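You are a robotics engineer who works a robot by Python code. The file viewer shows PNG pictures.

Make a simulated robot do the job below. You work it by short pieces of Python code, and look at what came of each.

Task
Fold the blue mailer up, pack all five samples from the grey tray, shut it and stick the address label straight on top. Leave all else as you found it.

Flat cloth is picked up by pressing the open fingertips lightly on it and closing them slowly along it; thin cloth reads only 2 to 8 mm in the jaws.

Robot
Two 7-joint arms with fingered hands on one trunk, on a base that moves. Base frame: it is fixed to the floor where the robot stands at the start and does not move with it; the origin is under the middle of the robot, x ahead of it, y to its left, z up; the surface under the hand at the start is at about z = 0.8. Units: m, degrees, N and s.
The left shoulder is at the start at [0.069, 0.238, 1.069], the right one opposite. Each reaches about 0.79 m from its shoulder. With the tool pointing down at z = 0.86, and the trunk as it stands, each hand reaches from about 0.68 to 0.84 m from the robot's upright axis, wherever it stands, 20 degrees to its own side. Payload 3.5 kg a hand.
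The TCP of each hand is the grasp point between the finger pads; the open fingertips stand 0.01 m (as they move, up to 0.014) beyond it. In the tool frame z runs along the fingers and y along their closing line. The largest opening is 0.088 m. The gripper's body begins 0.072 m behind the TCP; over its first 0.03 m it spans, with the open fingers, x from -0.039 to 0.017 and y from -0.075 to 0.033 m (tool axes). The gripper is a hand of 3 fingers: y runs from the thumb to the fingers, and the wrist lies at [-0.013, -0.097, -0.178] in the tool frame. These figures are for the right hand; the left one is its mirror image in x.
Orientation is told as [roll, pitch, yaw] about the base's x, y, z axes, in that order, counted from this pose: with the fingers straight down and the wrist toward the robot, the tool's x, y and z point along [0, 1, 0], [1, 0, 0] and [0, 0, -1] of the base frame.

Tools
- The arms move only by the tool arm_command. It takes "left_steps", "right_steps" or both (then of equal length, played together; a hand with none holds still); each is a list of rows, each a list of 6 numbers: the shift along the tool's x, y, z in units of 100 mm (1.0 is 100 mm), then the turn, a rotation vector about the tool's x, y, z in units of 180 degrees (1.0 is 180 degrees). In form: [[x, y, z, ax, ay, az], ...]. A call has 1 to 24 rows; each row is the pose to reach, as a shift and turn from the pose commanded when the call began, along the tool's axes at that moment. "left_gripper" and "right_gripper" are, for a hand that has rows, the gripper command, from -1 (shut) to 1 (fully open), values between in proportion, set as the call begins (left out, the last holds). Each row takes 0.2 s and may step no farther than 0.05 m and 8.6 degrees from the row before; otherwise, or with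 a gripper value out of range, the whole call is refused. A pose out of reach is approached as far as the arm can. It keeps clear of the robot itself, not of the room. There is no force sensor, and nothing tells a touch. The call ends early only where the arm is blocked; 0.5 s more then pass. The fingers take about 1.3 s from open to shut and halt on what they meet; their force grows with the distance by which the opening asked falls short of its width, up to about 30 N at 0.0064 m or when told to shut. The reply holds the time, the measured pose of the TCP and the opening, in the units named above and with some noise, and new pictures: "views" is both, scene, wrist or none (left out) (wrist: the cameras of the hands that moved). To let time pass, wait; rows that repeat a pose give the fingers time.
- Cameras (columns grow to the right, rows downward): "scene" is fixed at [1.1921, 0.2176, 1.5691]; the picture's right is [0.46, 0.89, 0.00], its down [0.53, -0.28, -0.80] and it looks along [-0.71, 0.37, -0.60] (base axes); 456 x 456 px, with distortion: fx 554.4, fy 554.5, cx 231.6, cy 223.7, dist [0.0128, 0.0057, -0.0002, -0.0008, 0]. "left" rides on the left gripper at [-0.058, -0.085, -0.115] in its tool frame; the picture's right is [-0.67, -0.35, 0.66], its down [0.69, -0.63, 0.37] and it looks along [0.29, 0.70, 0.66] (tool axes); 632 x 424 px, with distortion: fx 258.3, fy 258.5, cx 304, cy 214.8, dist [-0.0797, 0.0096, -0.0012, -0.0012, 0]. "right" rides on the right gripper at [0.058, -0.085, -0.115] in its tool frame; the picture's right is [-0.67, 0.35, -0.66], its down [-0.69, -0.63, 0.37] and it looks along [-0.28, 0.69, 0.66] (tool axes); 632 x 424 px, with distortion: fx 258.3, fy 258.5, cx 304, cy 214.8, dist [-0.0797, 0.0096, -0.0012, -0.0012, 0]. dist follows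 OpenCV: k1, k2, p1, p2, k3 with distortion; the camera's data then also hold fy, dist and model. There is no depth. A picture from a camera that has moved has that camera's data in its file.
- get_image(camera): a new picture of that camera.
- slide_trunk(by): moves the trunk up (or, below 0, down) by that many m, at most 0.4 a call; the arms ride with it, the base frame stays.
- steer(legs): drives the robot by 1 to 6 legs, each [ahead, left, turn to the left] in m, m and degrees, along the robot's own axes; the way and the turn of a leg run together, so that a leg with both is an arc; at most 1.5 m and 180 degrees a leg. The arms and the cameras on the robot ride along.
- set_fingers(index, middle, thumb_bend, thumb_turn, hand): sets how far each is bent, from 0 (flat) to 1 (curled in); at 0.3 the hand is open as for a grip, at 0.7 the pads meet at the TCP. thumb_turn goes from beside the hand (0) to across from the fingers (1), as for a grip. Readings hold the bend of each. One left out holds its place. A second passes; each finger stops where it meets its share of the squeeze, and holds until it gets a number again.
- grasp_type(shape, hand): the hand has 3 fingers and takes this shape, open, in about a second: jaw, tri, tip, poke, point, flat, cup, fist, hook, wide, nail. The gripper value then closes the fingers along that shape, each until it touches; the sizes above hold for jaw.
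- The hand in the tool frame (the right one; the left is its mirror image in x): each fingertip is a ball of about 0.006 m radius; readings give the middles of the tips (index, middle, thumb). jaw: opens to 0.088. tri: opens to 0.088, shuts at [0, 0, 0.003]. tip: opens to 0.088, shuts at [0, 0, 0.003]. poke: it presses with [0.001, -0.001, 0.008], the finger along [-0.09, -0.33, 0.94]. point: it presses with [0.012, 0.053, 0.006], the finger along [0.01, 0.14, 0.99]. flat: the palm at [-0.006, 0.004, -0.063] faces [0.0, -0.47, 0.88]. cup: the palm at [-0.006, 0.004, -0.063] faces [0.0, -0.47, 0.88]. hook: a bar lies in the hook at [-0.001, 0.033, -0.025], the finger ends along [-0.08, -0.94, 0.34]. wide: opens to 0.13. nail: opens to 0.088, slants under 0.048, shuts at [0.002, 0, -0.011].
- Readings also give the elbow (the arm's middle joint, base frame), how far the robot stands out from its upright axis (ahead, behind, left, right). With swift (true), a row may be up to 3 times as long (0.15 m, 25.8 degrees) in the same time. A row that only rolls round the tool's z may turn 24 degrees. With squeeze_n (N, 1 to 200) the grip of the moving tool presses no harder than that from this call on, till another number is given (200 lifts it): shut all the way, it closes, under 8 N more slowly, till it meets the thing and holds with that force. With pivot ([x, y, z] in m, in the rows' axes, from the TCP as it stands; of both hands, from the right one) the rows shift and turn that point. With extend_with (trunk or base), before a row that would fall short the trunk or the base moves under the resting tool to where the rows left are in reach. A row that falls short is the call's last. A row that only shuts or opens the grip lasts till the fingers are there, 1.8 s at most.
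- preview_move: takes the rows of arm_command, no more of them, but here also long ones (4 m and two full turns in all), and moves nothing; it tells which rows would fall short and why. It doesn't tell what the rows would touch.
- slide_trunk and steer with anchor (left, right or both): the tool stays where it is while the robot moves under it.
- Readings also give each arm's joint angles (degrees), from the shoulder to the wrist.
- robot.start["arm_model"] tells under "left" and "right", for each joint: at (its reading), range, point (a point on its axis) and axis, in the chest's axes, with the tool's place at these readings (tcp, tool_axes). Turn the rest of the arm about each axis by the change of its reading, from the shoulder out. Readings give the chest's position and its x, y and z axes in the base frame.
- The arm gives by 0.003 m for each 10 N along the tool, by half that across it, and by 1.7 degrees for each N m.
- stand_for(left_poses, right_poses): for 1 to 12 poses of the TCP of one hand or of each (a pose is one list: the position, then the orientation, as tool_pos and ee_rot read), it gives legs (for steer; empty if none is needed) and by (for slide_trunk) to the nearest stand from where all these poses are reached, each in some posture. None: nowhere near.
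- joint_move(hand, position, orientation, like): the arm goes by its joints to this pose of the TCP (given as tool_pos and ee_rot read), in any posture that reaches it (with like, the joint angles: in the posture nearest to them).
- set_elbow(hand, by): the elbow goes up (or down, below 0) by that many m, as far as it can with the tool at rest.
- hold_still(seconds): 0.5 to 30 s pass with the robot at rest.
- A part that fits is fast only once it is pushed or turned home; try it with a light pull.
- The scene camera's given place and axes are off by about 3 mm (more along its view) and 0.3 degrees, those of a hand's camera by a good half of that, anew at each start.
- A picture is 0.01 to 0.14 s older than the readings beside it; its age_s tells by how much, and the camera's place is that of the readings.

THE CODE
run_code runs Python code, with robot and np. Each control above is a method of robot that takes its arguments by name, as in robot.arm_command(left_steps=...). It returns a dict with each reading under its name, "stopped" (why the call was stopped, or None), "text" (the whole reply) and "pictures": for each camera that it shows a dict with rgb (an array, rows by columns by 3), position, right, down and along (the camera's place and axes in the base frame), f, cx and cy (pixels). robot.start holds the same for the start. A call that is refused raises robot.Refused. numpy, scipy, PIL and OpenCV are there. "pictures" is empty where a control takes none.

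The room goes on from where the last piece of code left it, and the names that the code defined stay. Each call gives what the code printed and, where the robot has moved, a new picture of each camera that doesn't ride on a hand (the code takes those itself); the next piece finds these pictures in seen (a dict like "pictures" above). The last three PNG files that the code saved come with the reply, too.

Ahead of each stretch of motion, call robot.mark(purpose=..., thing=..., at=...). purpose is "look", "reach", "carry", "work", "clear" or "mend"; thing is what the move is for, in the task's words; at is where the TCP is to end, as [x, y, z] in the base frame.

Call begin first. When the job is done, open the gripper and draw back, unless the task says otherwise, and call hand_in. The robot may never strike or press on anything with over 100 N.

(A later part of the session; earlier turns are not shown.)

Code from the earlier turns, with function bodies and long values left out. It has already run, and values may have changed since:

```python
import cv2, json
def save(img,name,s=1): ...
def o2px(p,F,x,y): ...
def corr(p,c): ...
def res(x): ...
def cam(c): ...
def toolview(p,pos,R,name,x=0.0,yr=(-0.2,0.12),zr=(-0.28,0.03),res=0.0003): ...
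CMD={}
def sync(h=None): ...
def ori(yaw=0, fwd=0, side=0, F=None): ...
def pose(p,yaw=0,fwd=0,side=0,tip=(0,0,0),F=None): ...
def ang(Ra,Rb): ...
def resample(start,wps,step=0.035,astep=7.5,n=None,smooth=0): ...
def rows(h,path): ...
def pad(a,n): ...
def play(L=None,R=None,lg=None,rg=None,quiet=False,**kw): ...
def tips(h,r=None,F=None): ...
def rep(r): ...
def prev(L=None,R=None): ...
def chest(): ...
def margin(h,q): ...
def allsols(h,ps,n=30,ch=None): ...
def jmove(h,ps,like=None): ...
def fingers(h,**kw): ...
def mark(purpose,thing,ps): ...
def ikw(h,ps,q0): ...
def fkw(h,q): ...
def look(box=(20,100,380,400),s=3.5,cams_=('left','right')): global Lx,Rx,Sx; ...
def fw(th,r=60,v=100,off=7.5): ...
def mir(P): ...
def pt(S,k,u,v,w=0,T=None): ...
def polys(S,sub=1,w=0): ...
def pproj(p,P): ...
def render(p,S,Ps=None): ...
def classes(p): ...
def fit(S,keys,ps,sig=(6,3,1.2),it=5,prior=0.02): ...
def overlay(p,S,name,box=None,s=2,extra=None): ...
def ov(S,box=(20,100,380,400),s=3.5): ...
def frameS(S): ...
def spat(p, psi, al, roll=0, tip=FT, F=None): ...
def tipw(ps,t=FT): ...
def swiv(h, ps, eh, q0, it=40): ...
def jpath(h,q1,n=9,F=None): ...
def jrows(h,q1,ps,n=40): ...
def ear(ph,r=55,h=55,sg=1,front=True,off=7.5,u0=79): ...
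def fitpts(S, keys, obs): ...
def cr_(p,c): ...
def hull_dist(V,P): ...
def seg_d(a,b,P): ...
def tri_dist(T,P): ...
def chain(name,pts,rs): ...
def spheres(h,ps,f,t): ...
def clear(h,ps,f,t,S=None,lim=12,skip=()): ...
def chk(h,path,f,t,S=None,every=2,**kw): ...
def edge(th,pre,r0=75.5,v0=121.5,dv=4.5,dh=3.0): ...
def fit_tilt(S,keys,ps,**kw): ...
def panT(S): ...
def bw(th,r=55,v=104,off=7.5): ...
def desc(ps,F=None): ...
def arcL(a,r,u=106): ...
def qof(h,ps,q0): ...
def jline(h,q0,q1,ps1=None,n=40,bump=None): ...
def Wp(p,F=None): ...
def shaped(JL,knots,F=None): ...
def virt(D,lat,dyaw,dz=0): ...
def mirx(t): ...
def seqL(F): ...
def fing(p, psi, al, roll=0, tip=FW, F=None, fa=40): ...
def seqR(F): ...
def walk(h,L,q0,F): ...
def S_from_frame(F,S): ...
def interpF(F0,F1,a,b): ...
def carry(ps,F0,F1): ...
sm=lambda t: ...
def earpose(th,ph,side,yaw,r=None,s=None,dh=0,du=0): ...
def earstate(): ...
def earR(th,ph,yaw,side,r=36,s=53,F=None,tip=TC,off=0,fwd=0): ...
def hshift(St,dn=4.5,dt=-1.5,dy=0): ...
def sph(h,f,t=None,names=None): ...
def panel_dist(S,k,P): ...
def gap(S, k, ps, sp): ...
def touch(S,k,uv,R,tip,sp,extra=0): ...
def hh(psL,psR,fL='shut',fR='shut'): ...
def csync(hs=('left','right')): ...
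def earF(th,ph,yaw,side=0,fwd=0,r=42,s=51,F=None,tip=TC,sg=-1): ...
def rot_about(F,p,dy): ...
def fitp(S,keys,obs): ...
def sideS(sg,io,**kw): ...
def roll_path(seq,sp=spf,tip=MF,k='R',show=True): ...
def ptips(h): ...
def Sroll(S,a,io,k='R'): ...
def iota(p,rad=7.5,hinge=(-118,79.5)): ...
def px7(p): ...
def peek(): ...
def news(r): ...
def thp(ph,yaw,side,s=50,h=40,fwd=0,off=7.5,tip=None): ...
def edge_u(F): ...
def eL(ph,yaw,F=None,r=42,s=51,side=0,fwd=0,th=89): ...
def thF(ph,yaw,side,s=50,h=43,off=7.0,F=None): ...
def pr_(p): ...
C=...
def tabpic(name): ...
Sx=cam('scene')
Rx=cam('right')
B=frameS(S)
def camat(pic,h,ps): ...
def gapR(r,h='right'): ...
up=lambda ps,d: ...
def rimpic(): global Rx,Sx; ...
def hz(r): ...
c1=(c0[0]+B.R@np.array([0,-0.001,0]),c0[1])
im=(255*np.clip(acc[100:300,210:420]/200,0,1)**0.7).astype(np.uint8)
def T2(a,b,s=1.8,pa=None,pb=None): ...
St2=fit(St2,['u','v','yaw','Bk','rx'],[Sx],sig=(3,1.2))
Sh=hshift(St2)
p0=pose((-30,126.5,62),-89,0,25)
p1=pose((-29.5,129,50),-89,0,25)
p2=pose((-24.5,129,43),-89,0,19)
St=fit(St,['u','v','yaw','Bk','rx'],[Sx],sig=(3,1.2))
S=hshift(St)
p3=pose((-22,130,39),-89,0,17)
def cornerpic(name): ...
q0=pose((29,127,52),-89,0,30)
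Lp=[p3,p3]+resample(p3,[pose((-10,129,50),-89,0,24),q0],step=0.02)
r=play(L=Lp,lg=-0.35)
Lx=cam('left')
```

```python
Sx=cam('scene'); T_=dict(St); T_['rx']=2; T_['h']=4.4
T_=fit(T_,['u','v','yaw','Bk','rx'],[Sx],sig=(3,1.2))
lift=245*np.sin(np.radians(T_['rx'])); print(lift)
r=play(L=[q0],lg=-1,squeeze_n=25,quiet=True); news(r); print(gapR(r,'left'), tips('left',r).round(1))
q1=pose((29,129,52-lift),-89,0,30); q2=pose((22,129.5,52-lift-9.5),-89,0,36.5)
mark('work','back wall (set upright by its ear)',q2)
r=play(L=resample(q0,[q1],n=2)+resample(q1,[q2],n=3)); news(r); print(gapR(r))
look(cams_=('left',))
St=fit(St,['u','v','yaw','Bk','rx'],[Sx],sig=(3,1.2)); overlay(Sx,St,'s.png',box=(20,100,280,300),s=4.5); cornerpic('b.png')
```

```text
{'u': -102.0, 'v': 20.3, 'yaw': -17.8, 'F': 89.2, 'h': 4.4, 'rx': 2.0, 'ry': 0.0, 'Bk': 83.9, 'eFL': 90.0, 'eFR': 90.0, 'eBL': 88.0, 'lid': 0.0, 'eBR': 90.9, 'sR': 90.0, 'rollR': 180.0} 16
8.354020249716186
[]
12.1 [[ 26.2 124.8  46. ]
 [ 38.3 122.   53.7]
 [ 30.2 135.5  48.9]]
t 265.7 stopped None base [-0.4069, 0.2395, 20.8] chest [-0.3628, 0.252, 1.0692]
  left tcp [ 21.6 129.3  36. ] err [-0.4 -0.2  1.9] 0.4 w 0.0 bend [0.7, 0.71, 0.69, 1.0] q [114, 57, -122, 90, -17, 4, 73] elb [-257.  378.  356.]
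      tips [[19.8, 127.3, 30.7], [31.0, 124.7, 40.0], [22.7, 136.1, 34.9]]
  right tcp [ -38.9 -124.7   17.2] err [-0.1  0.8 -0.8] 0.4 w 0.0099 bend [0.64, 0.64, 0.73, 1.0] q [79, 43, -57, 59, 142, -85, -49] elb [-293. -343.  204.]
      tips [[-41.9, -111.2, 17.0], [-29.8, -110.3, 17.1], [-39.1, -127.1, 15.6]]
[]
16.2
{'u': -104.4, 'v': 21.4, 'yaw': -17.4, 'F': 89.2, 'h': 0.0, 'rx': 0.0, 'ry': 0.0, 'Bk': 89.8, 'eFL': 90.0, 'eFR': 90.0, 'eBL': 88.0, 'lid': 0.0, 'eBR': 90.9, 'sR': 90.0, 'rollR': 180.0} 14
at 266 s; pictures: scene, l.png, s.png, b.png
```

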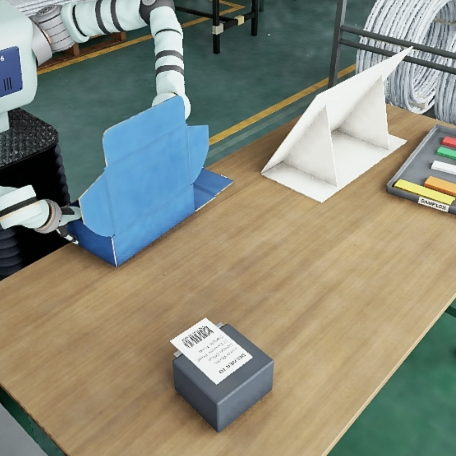

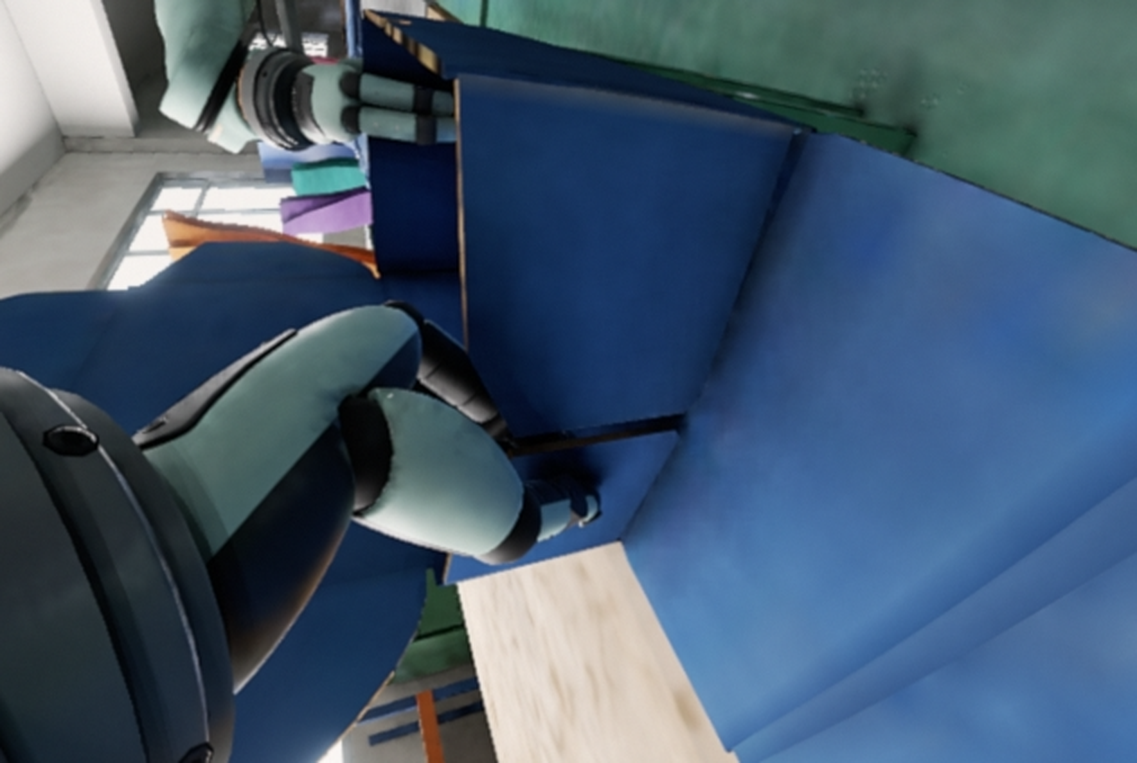

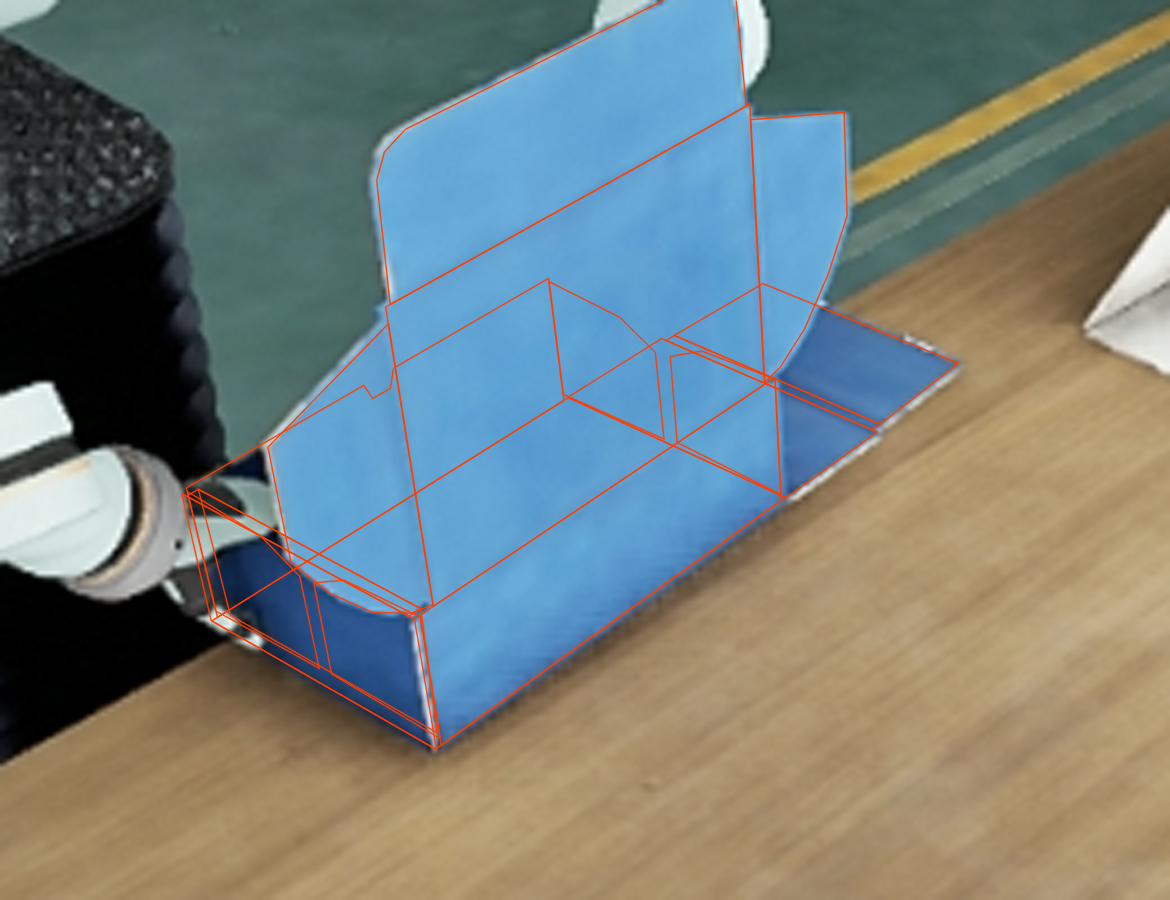

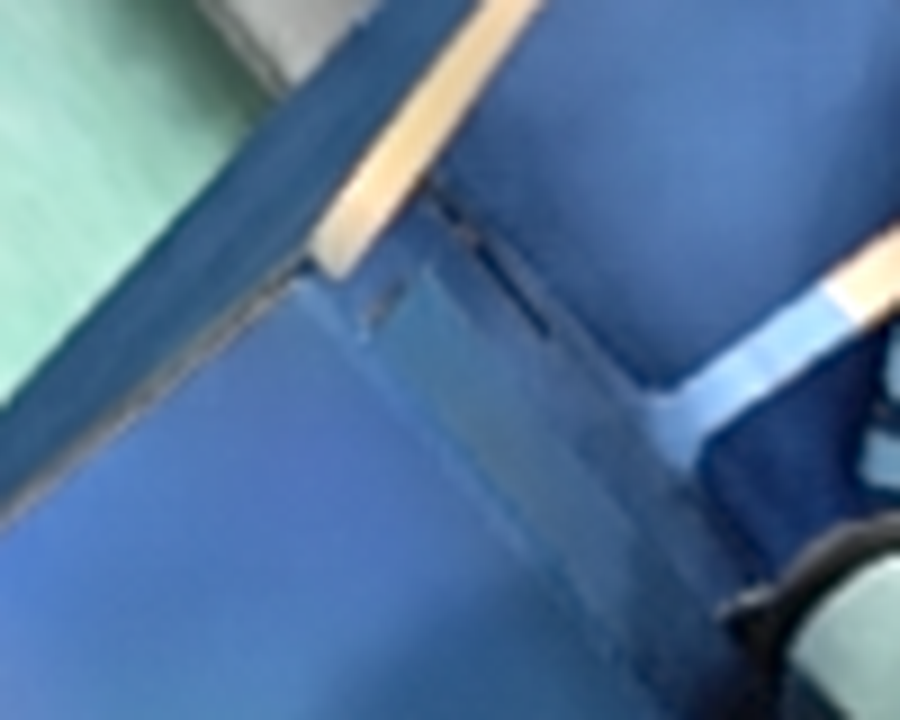

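```python
mark('work','right side wall (press tabs home)',up(c1,0))
r=play(R=resample(CMD['right'],[up(c1,-12)],n=4),quiet=True); news(r); print(hz(r),gapR(r))
cornerpic('a.png')
r=play(R=[up(c1,-12)],rg=-1,squeeze_n=18,quiet=True); news(r); print(hz(r),gapR(r))
cornerpic('b.png'); rep(r)
```

```text
[]
16.0 16.2
[]
16.0 16.3
t 267.6 stopped None base [-0.407, 0.2395, 20.8] chest [-0.3673, 0.2504, 1.0706]
  left tcp [ 19.5 129.4  38.5] err [-2.5 -0.1  4.4] 0.5 w 0.0 bend [0.7, 0.71, 0.69, 1.0] q [113, 57, -121, 90, -17, 5, 73] elb [-256.  378.  352.]
      tips [[17.8, 127.4, 33.2], [26.8, 126.1, 42.4], [20.2, 136.7, 36.8]]
  right tcp [ -38.  -123.6   16. ] err [ 0.8  1.9 15. ] 0.4 w 0.011 bend [0.64, 0.64, 0.72, 1.0] q [79, 42, -56, 57, 142, -86, -50] elb [-291. -342.  198.]
      tips [[-42.6, -110.0, 15.7], [-28.8, -109.4, 16.1], [-38.2, -126.0, 14.3]]
at 268 s; pictures: scene, a.png, b.png
```

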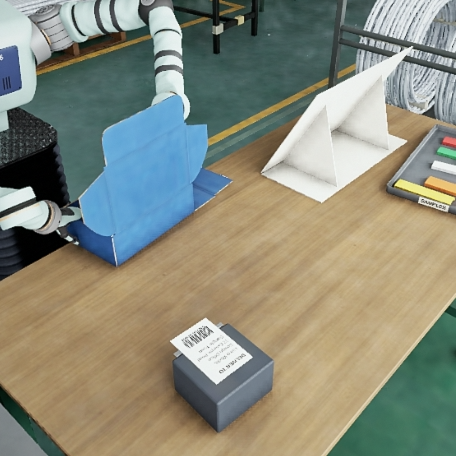

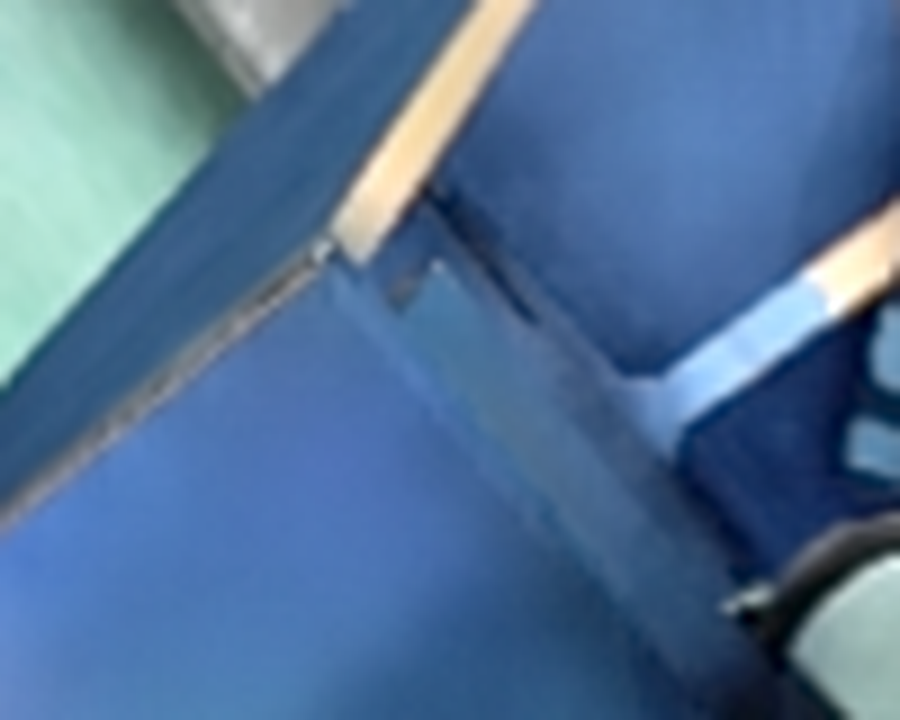

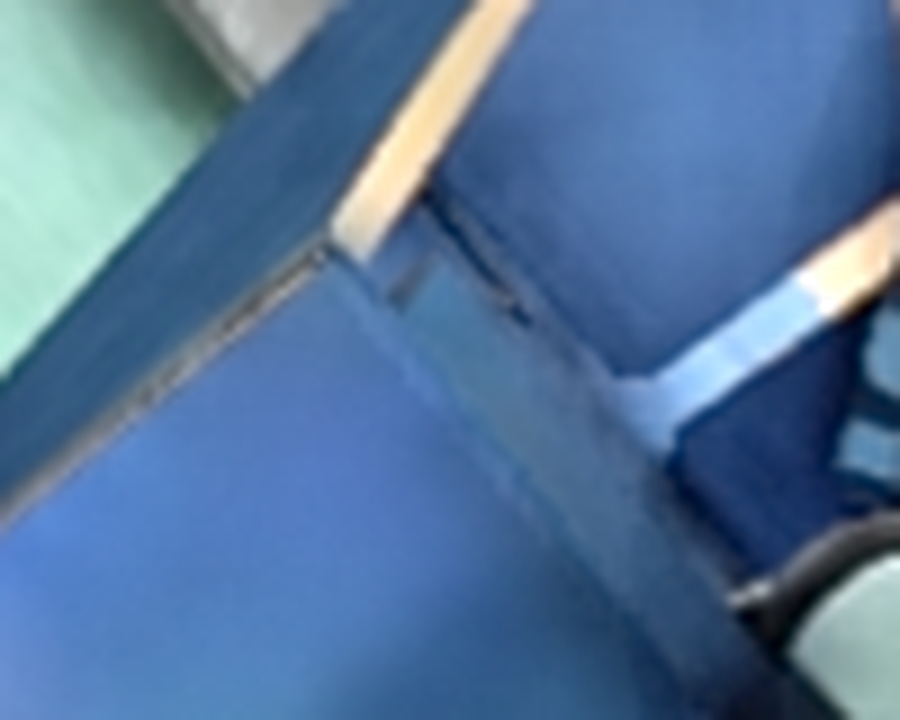

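```python
PC=(0,0.0063,0.002)
pc=B.l(up(c1,5)[0]+c1[1]@np.array(PC))*1000; print(pc)
d0=pose(pc+[0,0,0.5],92,2.5,0,tip=PC); d1=pose(pc+[0,0,1],92,-3,0,tip=PC)
print(desc(d1)); prev(R=[up(c1,5),d0,d1,up(d1,-14)])
```

```text
[ -39.08444705 -118.97870137   16.8962544 ]
([-39.0, -125.0, 20.0], [[-1.0, -0.03, 0.0], [-0.03, 1.0, -0.05], [0.0, -0.05, -1.0]])
every row is in reach
right fingertips at the last pose, as now bent (base frame): [[0.199, 0.36, 0.803], [0.21, 0.367, 0.803], [0.21, 0.348, 0.804]]
at 268 s; pictures: scene
```

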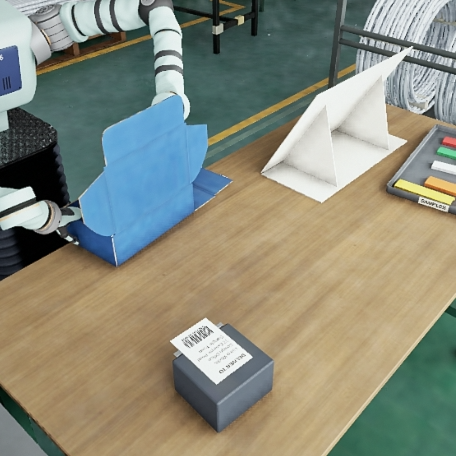

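```python
mark('work','right side wall (press tabs home)',d1)
r=play(R=[up(c1,-3),up(c1,5)]+resample(up(c1,5),[d0,d1],n=4),quiet=True); news(r); print(hz(r),gapR(r))
def cornerpic(name,box=(285,110,385,190),s=9):
    acc=np.mean([cam('right')['rgb'].astype(float) for _ in range(3)],axis=0)
    x0,y0,x1,y1=box
    im=(255*np.clip(acc[y0:y1,x0:x1]/200,0,1)**0.7).astype(np.uint8); save(im,name,s)
cornerpic('a.png',(270,120,400,230),7); rep(r)
r=play(R=resample(d1,[up(d1,-13)],n=3),quiet=True); news(r); print(hz(r),gapR(r))
cornerpic('b.png',(270,120,400,230),7); rep(r)
```

```text
[]
19.3 16.8
t 269.2 stopped None base [-0.4069, 0.2395, 20.8] chest [-0.3632, 0.2531, 1.0693]
  left tcp [ 22.2 129.1  36.9] err [ 0.2 -0.4  2.8] 0.4 w 0.0 bend [0.7, 0.71, 0.69, 1.0] q [114, 57, -122, 90, -17, 4, 73] elb [-260.  380.  357.]
      tips [[19.6, 127.5, 31.9], [29.5, 125.8, 40.8], [22.5, 135.6, 34.0]]
  right tcp [ -38.3 -123.2   19.3] err [ 0.6  2.  -0.9] 0.9 w 0.0094 bend [0.62, 0.62, 0.71, 1.0] q [84, 43, -63, 62, 136, -85, -42] elb [-284. -333.  224.]
      tips [[-42.9, -108.7, 16.1], [-29.4, -108.3, 16.4], [-38.2, -125.3, 17.5]]
[]
16.4 15.9
t 270.1 stopped None base [-0.4069, 0.2395, 20.8] chest [-0.3641, 0.2515, 1.0689]
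  left tcp [ 21.8 128.9  36.8] err [-0.2 -0.6  2.7] 0.3 w 0.0 bend [0.7, 0.71, 0.69, 1.0] q [113, 57, -122, 90, -17, 4, 73] elb [-260.  381.  353.]
      tips [[19.2, 127.4, 31.8], [29.1, 125.6, 40.7], [22.8, 135.6, 35.2]]
  right tcp [ -38.7 -122.8   16.4] err [0.2 2.4 9.2] 1.3 w 0.0102 bend [0.64, 0.64, 0.71, 1.0] q [84, 42, -63, 61, 136, -84, -43] elb [-284. -337.  219.]
      tips [[-43.6, -109.0, 14.1], [-30.2, -108.6, 13.8], [-38.6, -124.8, 14.6]]
at 270 s; pictures: scene, a.png, b.png
```

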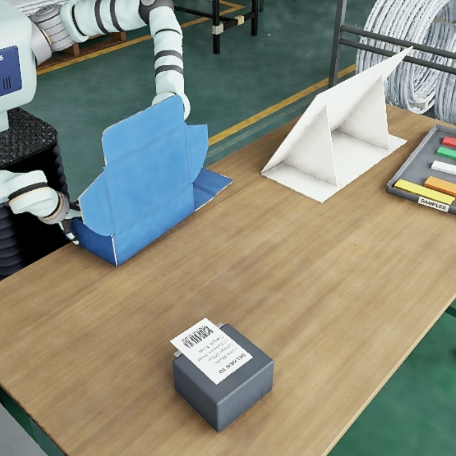

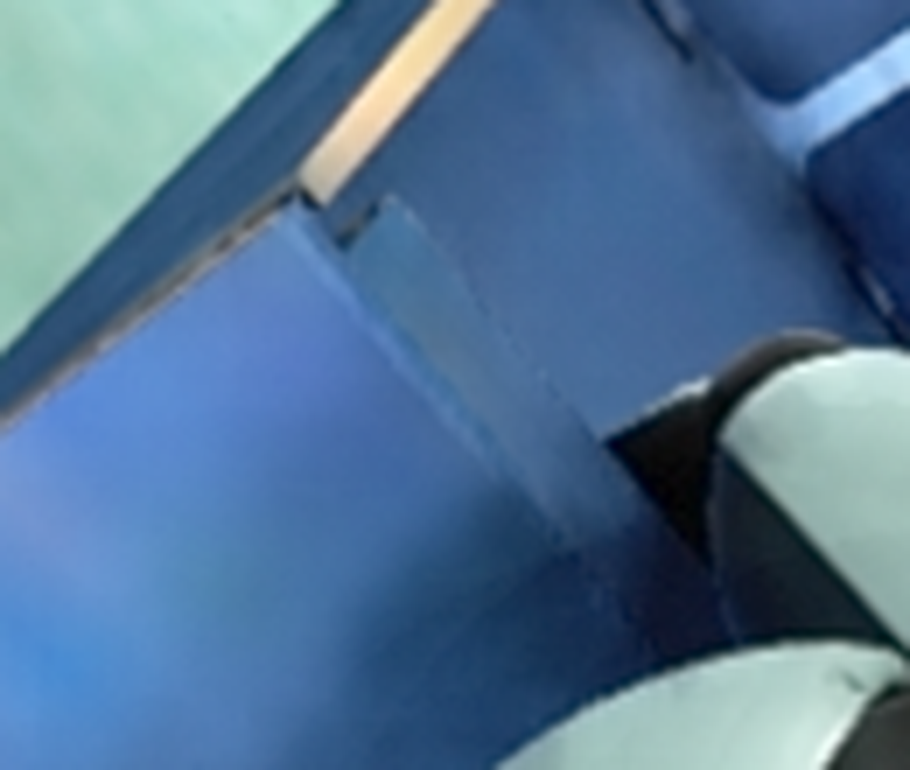

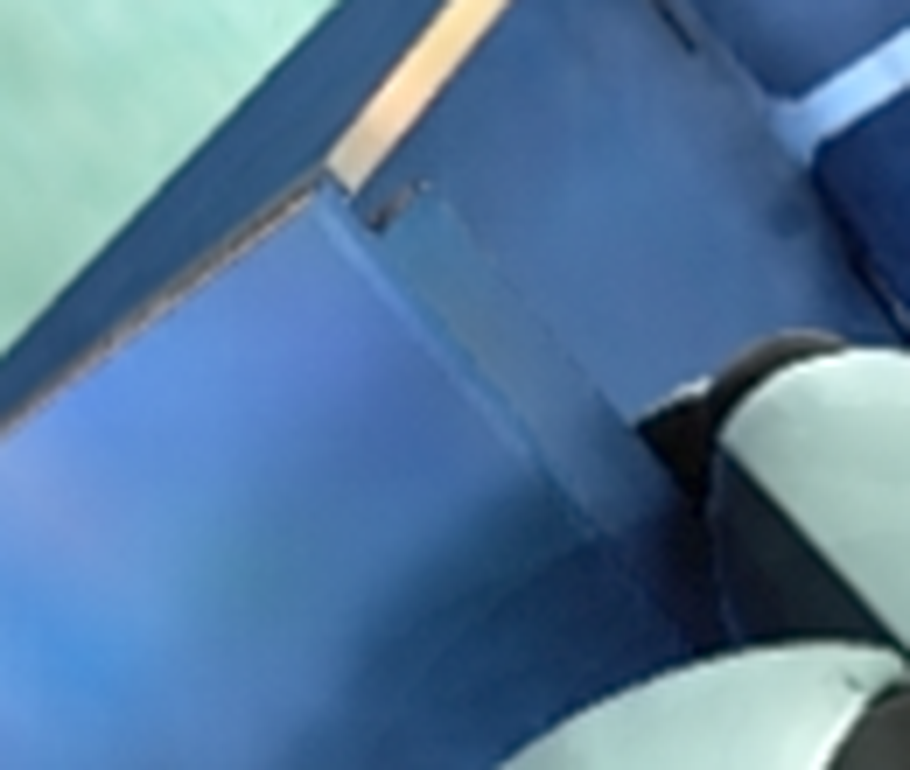

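```python
import matplotlib
def avgpic(h,n=5):
    ps=[cam(h) for _ in range(n)]; p=dict(ps[-1]); p['rgb']=np.mean([q['rgb'].astype(float) for q in ps],axis=0); 
    for k in ('position','right','down','along'): p[k]=np.mean([np.array(q[k]) for q in ps],axis=0)
    return p
Rx=avgpic('right')
S=hshift(St); Bn=frameS(S)
C=Bn.l(np.array(Rx['position']))*1000; print(C)
def rect(p,F,v0,urange,hrange,res=0.1):
    us=np.arange(*urange,res); hs=np.arange(*hrange,res)[::-1]
    U,H=np.meshgrid(us,hs); P=np.c_[U.ravel(),np.full(U.size,v0),H.ravel()]/1000
    q=pproj(p,F.o+P@F.R.T).reshape(*U.shape,2).astype(np.float32)
    return cv2.remap(p['rgb'].astype(np.float32),q[...,0],q[...,1],cv2.INTER_CUBIC)
im=rect(Rx,Bn,-126.5,(-90,-30),(68,94),0.05)
im=(255*np.clip(im/200,0,1)**0.7).astype(np.uint8).copy()
for h in range(68,94,1):
    y=int((94-h)/0.05); cv2.line(im,(0,y),(15 if h%5 else 40,y),(255,255,0),1)
    if h%5==0: cv2.putText(im,str(h),(42,y+5),0,0.5,(255,255,0))
save(im,'a.png')
```

```text
Traceback (most recent call last):
  File "code197", line 1, in <module>
    import matplotlib
ModuleNotFoundError: No module named 'matplotlib'
at 270 s; pictures: none, as the robot has not moved
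```

```python
def avgpic(h,n=5):
    ps=[cam(h) for _ in range(n)]; p=dict(ps[-1]); p['rgb']=np.mean([q['rgb'].astype(float) for q in ps],axis=0); 
    for k in ('position','right','down','along'): p[k]=np.mean([np.array(q[k]) for q in ps],axis=0)
    return p
Rx=avgpic('right')
S=hshift(St); Bn=frameS(S)
C=Bn.l(np.array(Rx['position']))*1000; print(C)
def rect(p,F,v0,urange,hrange,res=0.1):
    us=np.arange(*urange,res); hs=np.arange(*hrange,res)[::-1]
    U,H=np.meshgrid(us,hs); P=np.c_[U.ravel(),np.full(U.size,v0),H.ravel()]/1000
    q=pproj(p,F.o+P@F.R.T).reshape(*U.shape,2).astype(np.float32)
    return cv2.remap(p['rgb'].astype(np.float32),q[...,0],q[...,1],cv2.INTER_CUBIC)
im=rect(Rx,Bn,-126.5,(-90,-30),(68,94),0.05)
im=(255*np.clip(im/200,0,1)**0.7).astype(np.uint8).copy()
for h in range(68,94,1):
    y=int((94-h)/0.05); cv2.line(im,(0,y),(15 if h%5 else 40,y),(255,255,0),1)
    if h%5==0: cv2.putText(im,str(h),(42,y+5),0,0.5,(255,255,0))
save(im,'a.png')
im=rect(Rx,Bn,-126.5,(-90,90),(-10,94),0.15); save((255*np.clip(im/200,0,1)**0.7),'b.png')
```

```text
[ -95.31519307 -210.94270563  134.77107874]
at 270 s; pictures: a.png, b.png
```

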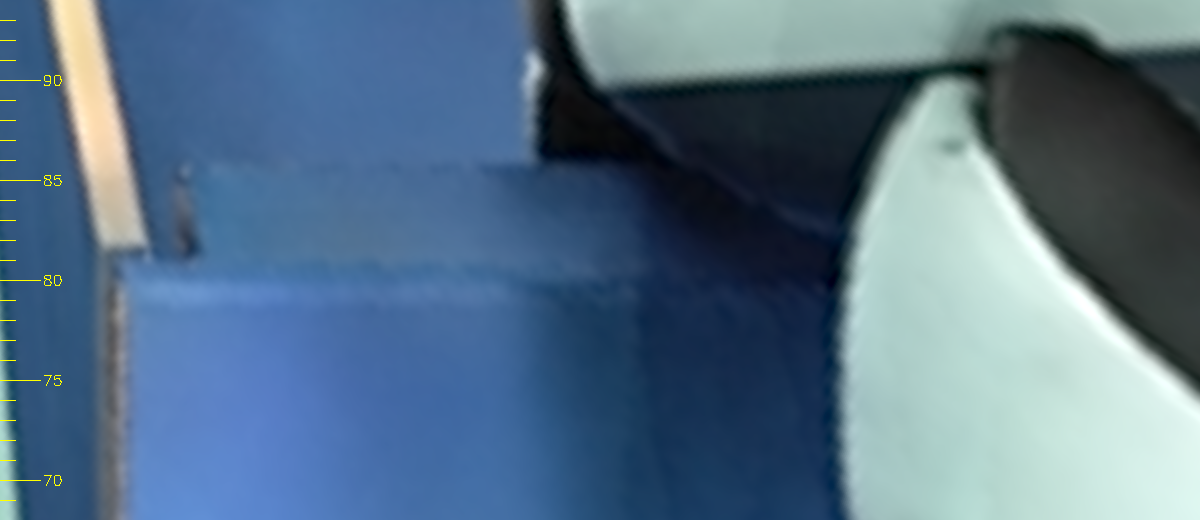

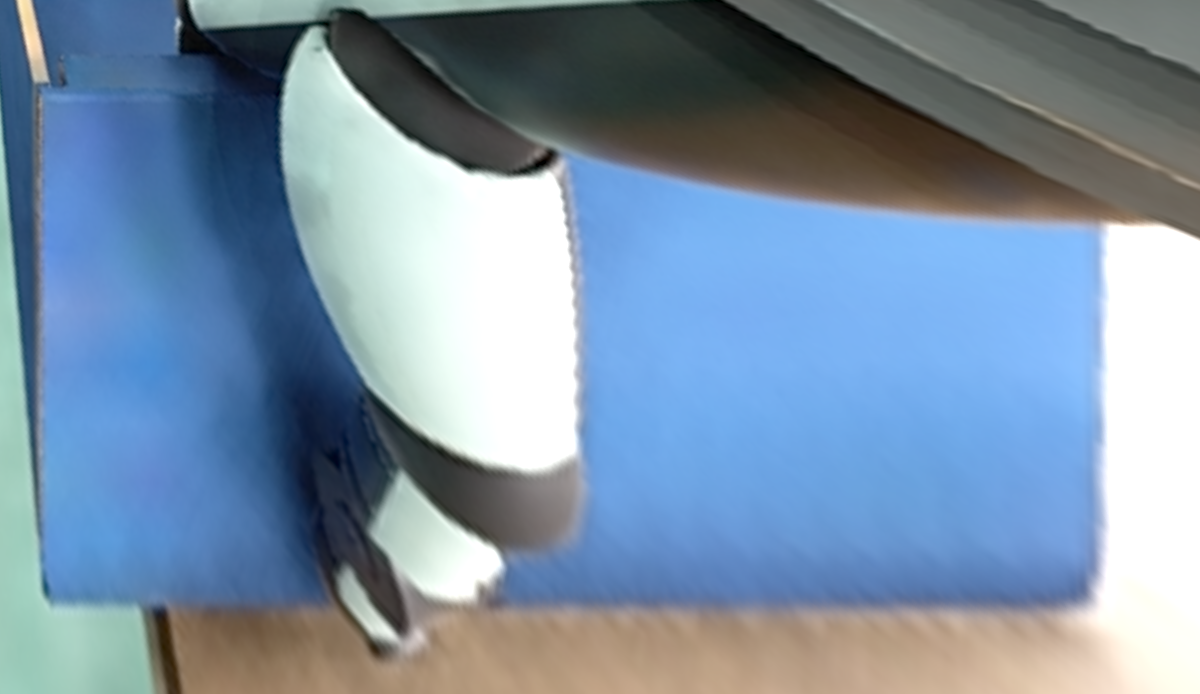

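```python
def rimrect(name='a.png',v0=-126.5,h='right',F=None,ur=(-90,-30)):
    global Rx
    p=avgpic(h,4); F=F or Bn
    im=rect(p,F,v0,ur,(68,94),0.05)
    im=(255*np.clip(im/200,0,1)**0.7).astype(np.uint8).copy()
    for hh_ in range(68,94,1):
        y=int((94-hh_)/0.05); cv2.line(im,(0,y),(15 if hh_%5 else 40,y),(255,255,0),1)
        if hh_%5==0: cv2.putText(im,str(hh_),(42,y+5),0,0.5,(255,255,0))
    if name: save(im,name)
    return im
r=play(R=resample(CMD['right'],[up(d1,-19)],n=2),quiet=True); news(r); print(hz(r),gapR(r))
i1=rimrect(None)
r=play(R=[CMD['right']],rg=-1,squeeze_n=8,quiet=True); news(r); print(hz(r),gapR(r))
i2=rimrect(None); save(np.vstack([i1,i2]),'a.png'); rep(r)
```

```text
[]
12.1 16.6
[]
13.0 18.1
t 271.7 stopped None base [-0.407, 0.2395, 20.8] chest [-0.3647, 0.251, 1.0691]
  left tcp [ 20.  129.3  37.9] err [-2.  -0.2  3.8] 0.3 w 0.0 bend [0.7, 0.71, 0.69, 1.0] q [113, 57, -122, 90, -17, 4, 73] elb [-257.  378.  356.]
      tips [[17.3, 127.8, 32.9], [28.5, 126.2, 41.2], [21.0, 136.1, 35.7]]
  right tcp [ -37.4 -122.    13. ] err [ 1.5  3.2 11.8] 1.4 w 0.0114 bend [0.65, 0.63, 0.72, 1.0] q [83, 42, -63, 60, 136, -84, -44] elb [-283. -335.  216.]
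      tips [[-43.1, -109.2, 10.4], [-29.1, -106.0, 10.7], [-36.7, -125.7, 11.3]]
at 272 s; pictures: scene, a.png
```

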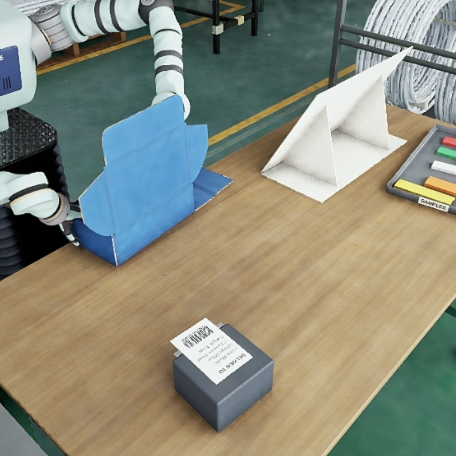

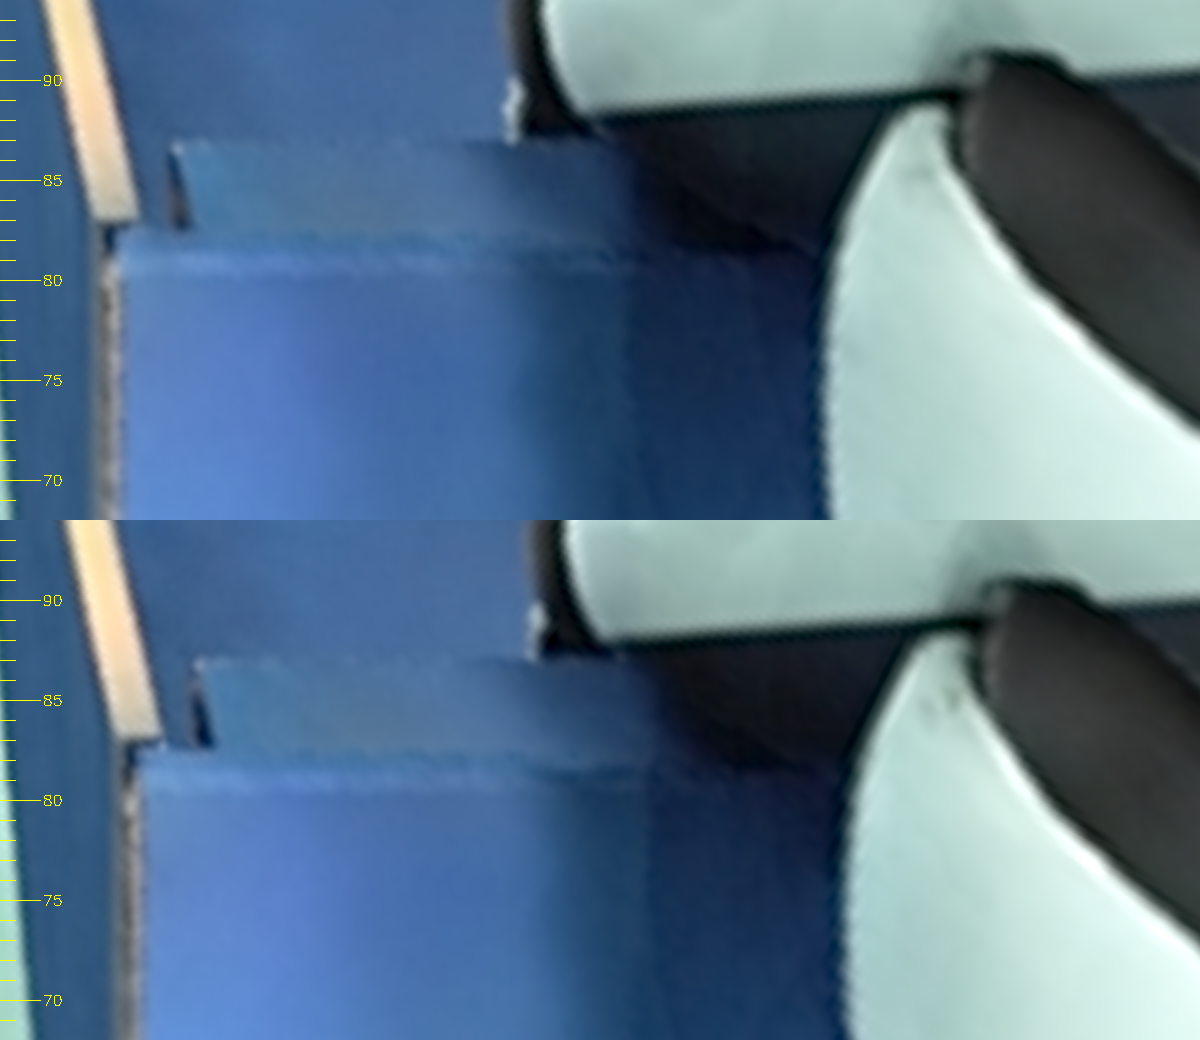

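```python
r=play(R=[CMD['right']]+resample(CMD['right'],[up(d1,-25)],n=2),rg=-1,squeeze_n=14,quiet=True); news(r); print(hz(r),gapR(r))
i1=rimrect(None); save(i1,'a.png'); rep(r); look(cams_=('right',))
```

```text
[]
12.5 17.1
t 272.5 stopped None base [-0.4069, 0.2395, 20.8] chest [-0.3658, 0.2506, 1.0698]
  left tcp [ 20.  130.2  36.6] err [-2.   0.7  2.5] 0.4 w 0.0 bend [0.7, 0.71, 0.69, 1.0] q [113, 57, -121, 90, -17, 4, 73] elb [-258.  378.  353.]
      tips [[17.4, 128.6, 31.6], [28.6, 127.0, 39.9], [21.0, 137.0, 34.4]]
  right tcp [ -37.4 -121.6   12.5] err [ 1.5  3.6 17.3] 1.6 w 0.0114 bend [0.66, 0.64, 0.72, 1.0] q [83, 42, -63, 60, 136, -84, -44] elb [-283. -332.  215.]
      tips [[-43.1, -108.8, 9.9], [-28.5, -107.6, 11.5], [-36.8, -125.3, 10.8]]
at 273 s; pictures: scene, a.png, r.png, s.png
```

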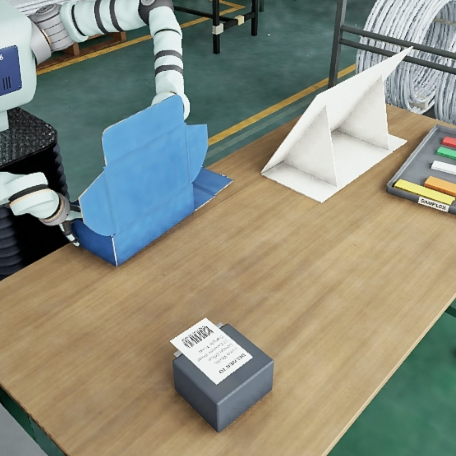

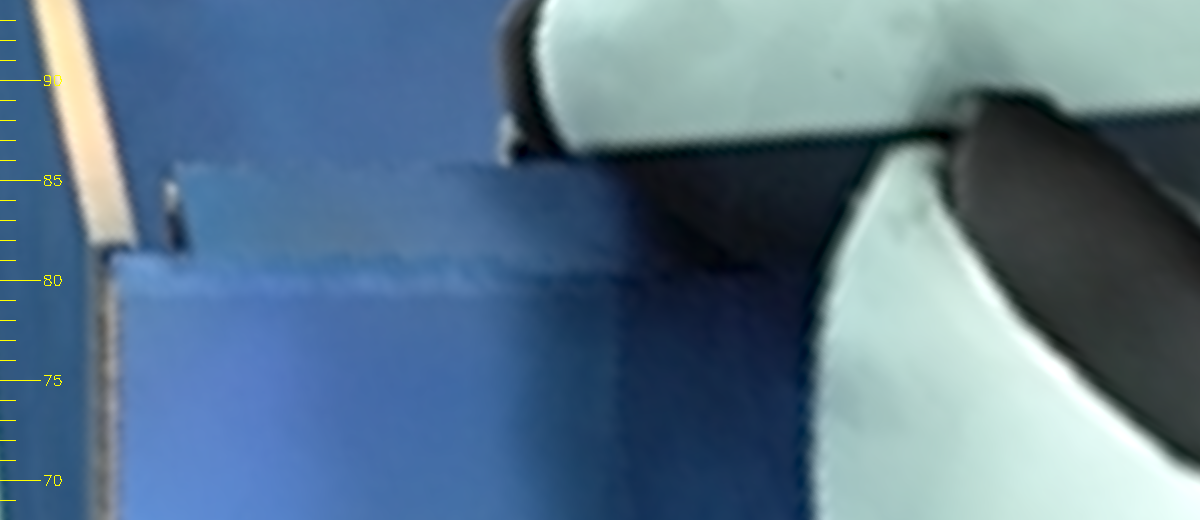

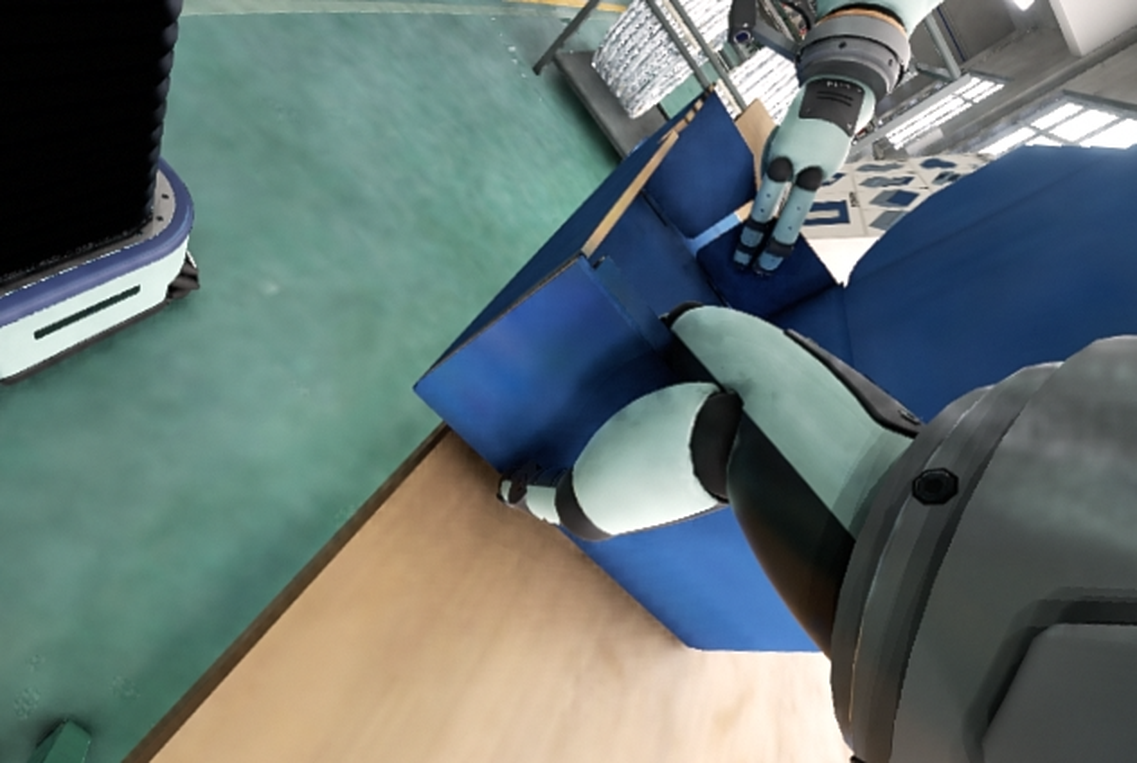

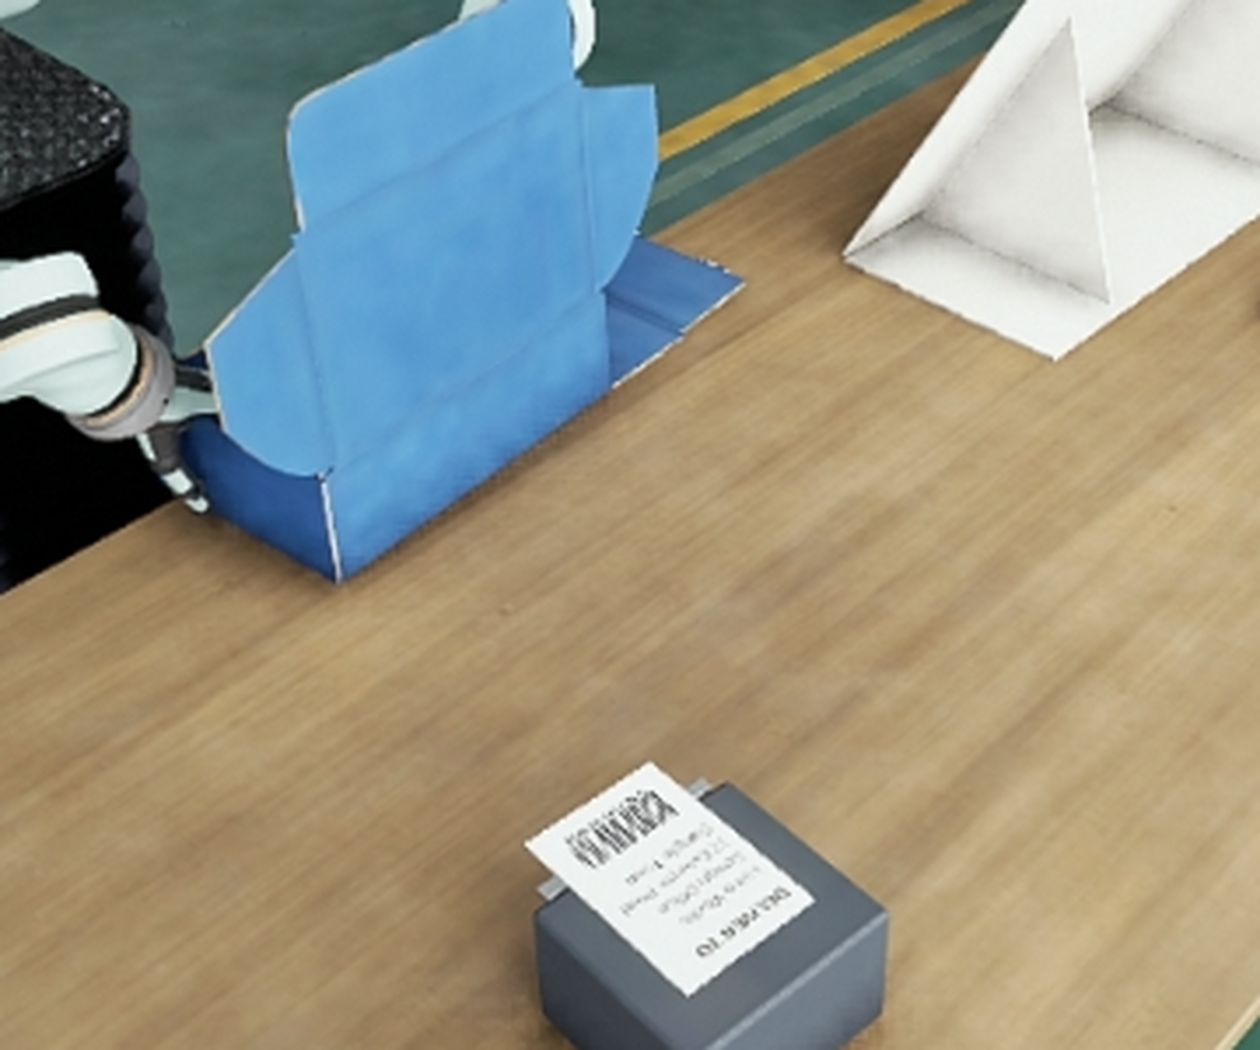

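```python
d2=pose(pc+[0,0,-16],92,3,0,tip=PC); print(desc(d2))
r=play(R=resample(CMD['right'],[d2],n=4),quiet=True); news(r); print(hz(r),gapR(r))
i1=rimrect(None); save(i1,'a.png'); rep(r)
```

```text
([-39.0, -125.0, 3.0], [[-1.0, -0.03, 0.0], [-0.03, 1.0, 0.05], [-0.0, 0.05, -1.0]])
[]
12.2 17.1
t 273.6 stopped None base [-0.407, 0.2396, 20.8] chest [-0.365, 0.2534, 1.0704]
  left tcp [ 19.2 130.   37.1] err [-2.8  0.5  3. ] 0.4 w 0.0 bend [0.7, 0.71, 0.69, 1.0] q [113, 57, -122, 90, -17, 4, 73] elb [-254.  378.  351.]
      tips [[16.5, 128.5, 32.1], [27.8, 126.9, 40.4], [20.6, 137.0, 35.7]]
  right tcp [ -38.6 -119.4   12.2] err [0.3 6.  9.6] 0.9 w 0.0106 bend [0.67, 0.65, 0.71, 1.0] q [81, 42, -60, 59, 138, -84, -46] elb [-289. -336.  210.]
      tips [[-44.1, -108.6, 10.9], [-29.7, -105.3, 12.0], [-38.8, -124.2, 10.6]]
at 274 s; pictures: scene, a.png
```

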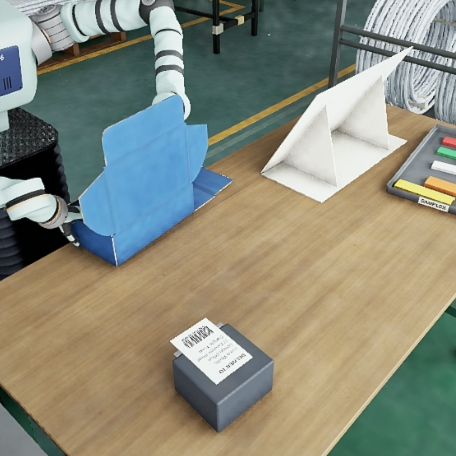

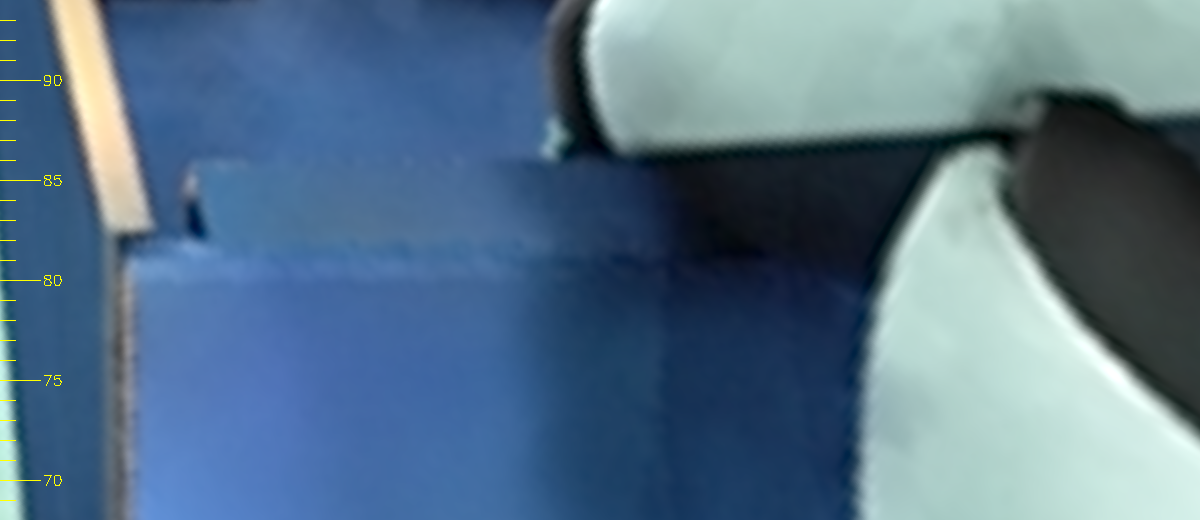

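```python
d3=pose((-38.7,-121,8),92,2,0); d4=pose((-38.7,-121,16),92,2,0)
mark('work','right side wall (check that the tabs hold)',d4)
r=play(R=[d3,d3],rg=-1,squeeze_n=3,quiet=True); news(r); print(hz(r),gapR(r),tips('right',r).round(1).tolist())
i1=rimrect(None)
r=play(R=resample(d3,[d4],n=3),quiet=True); news(r); print(hz(r),gapR(r),tips('right',r).round(1).tolist())
i2=rimrect(None); save(np.vstack([i1,i2]),'a.png'); look(cams_=('left',))
```

```text
[]
12.6 22.2 [[-43.8, -106.9, 10.4], [-30.5, -103.0, 10.4], [-38.0, -127.2, 9.4]]
[]
14.7 23.1 [[-44.2, -105.0, 12.2], [-30.5, -101.6, 12.4], [-37.7, -126.3, 11.4]]
at 278 s; pictures: scene, a.png, l.png, s.png
```

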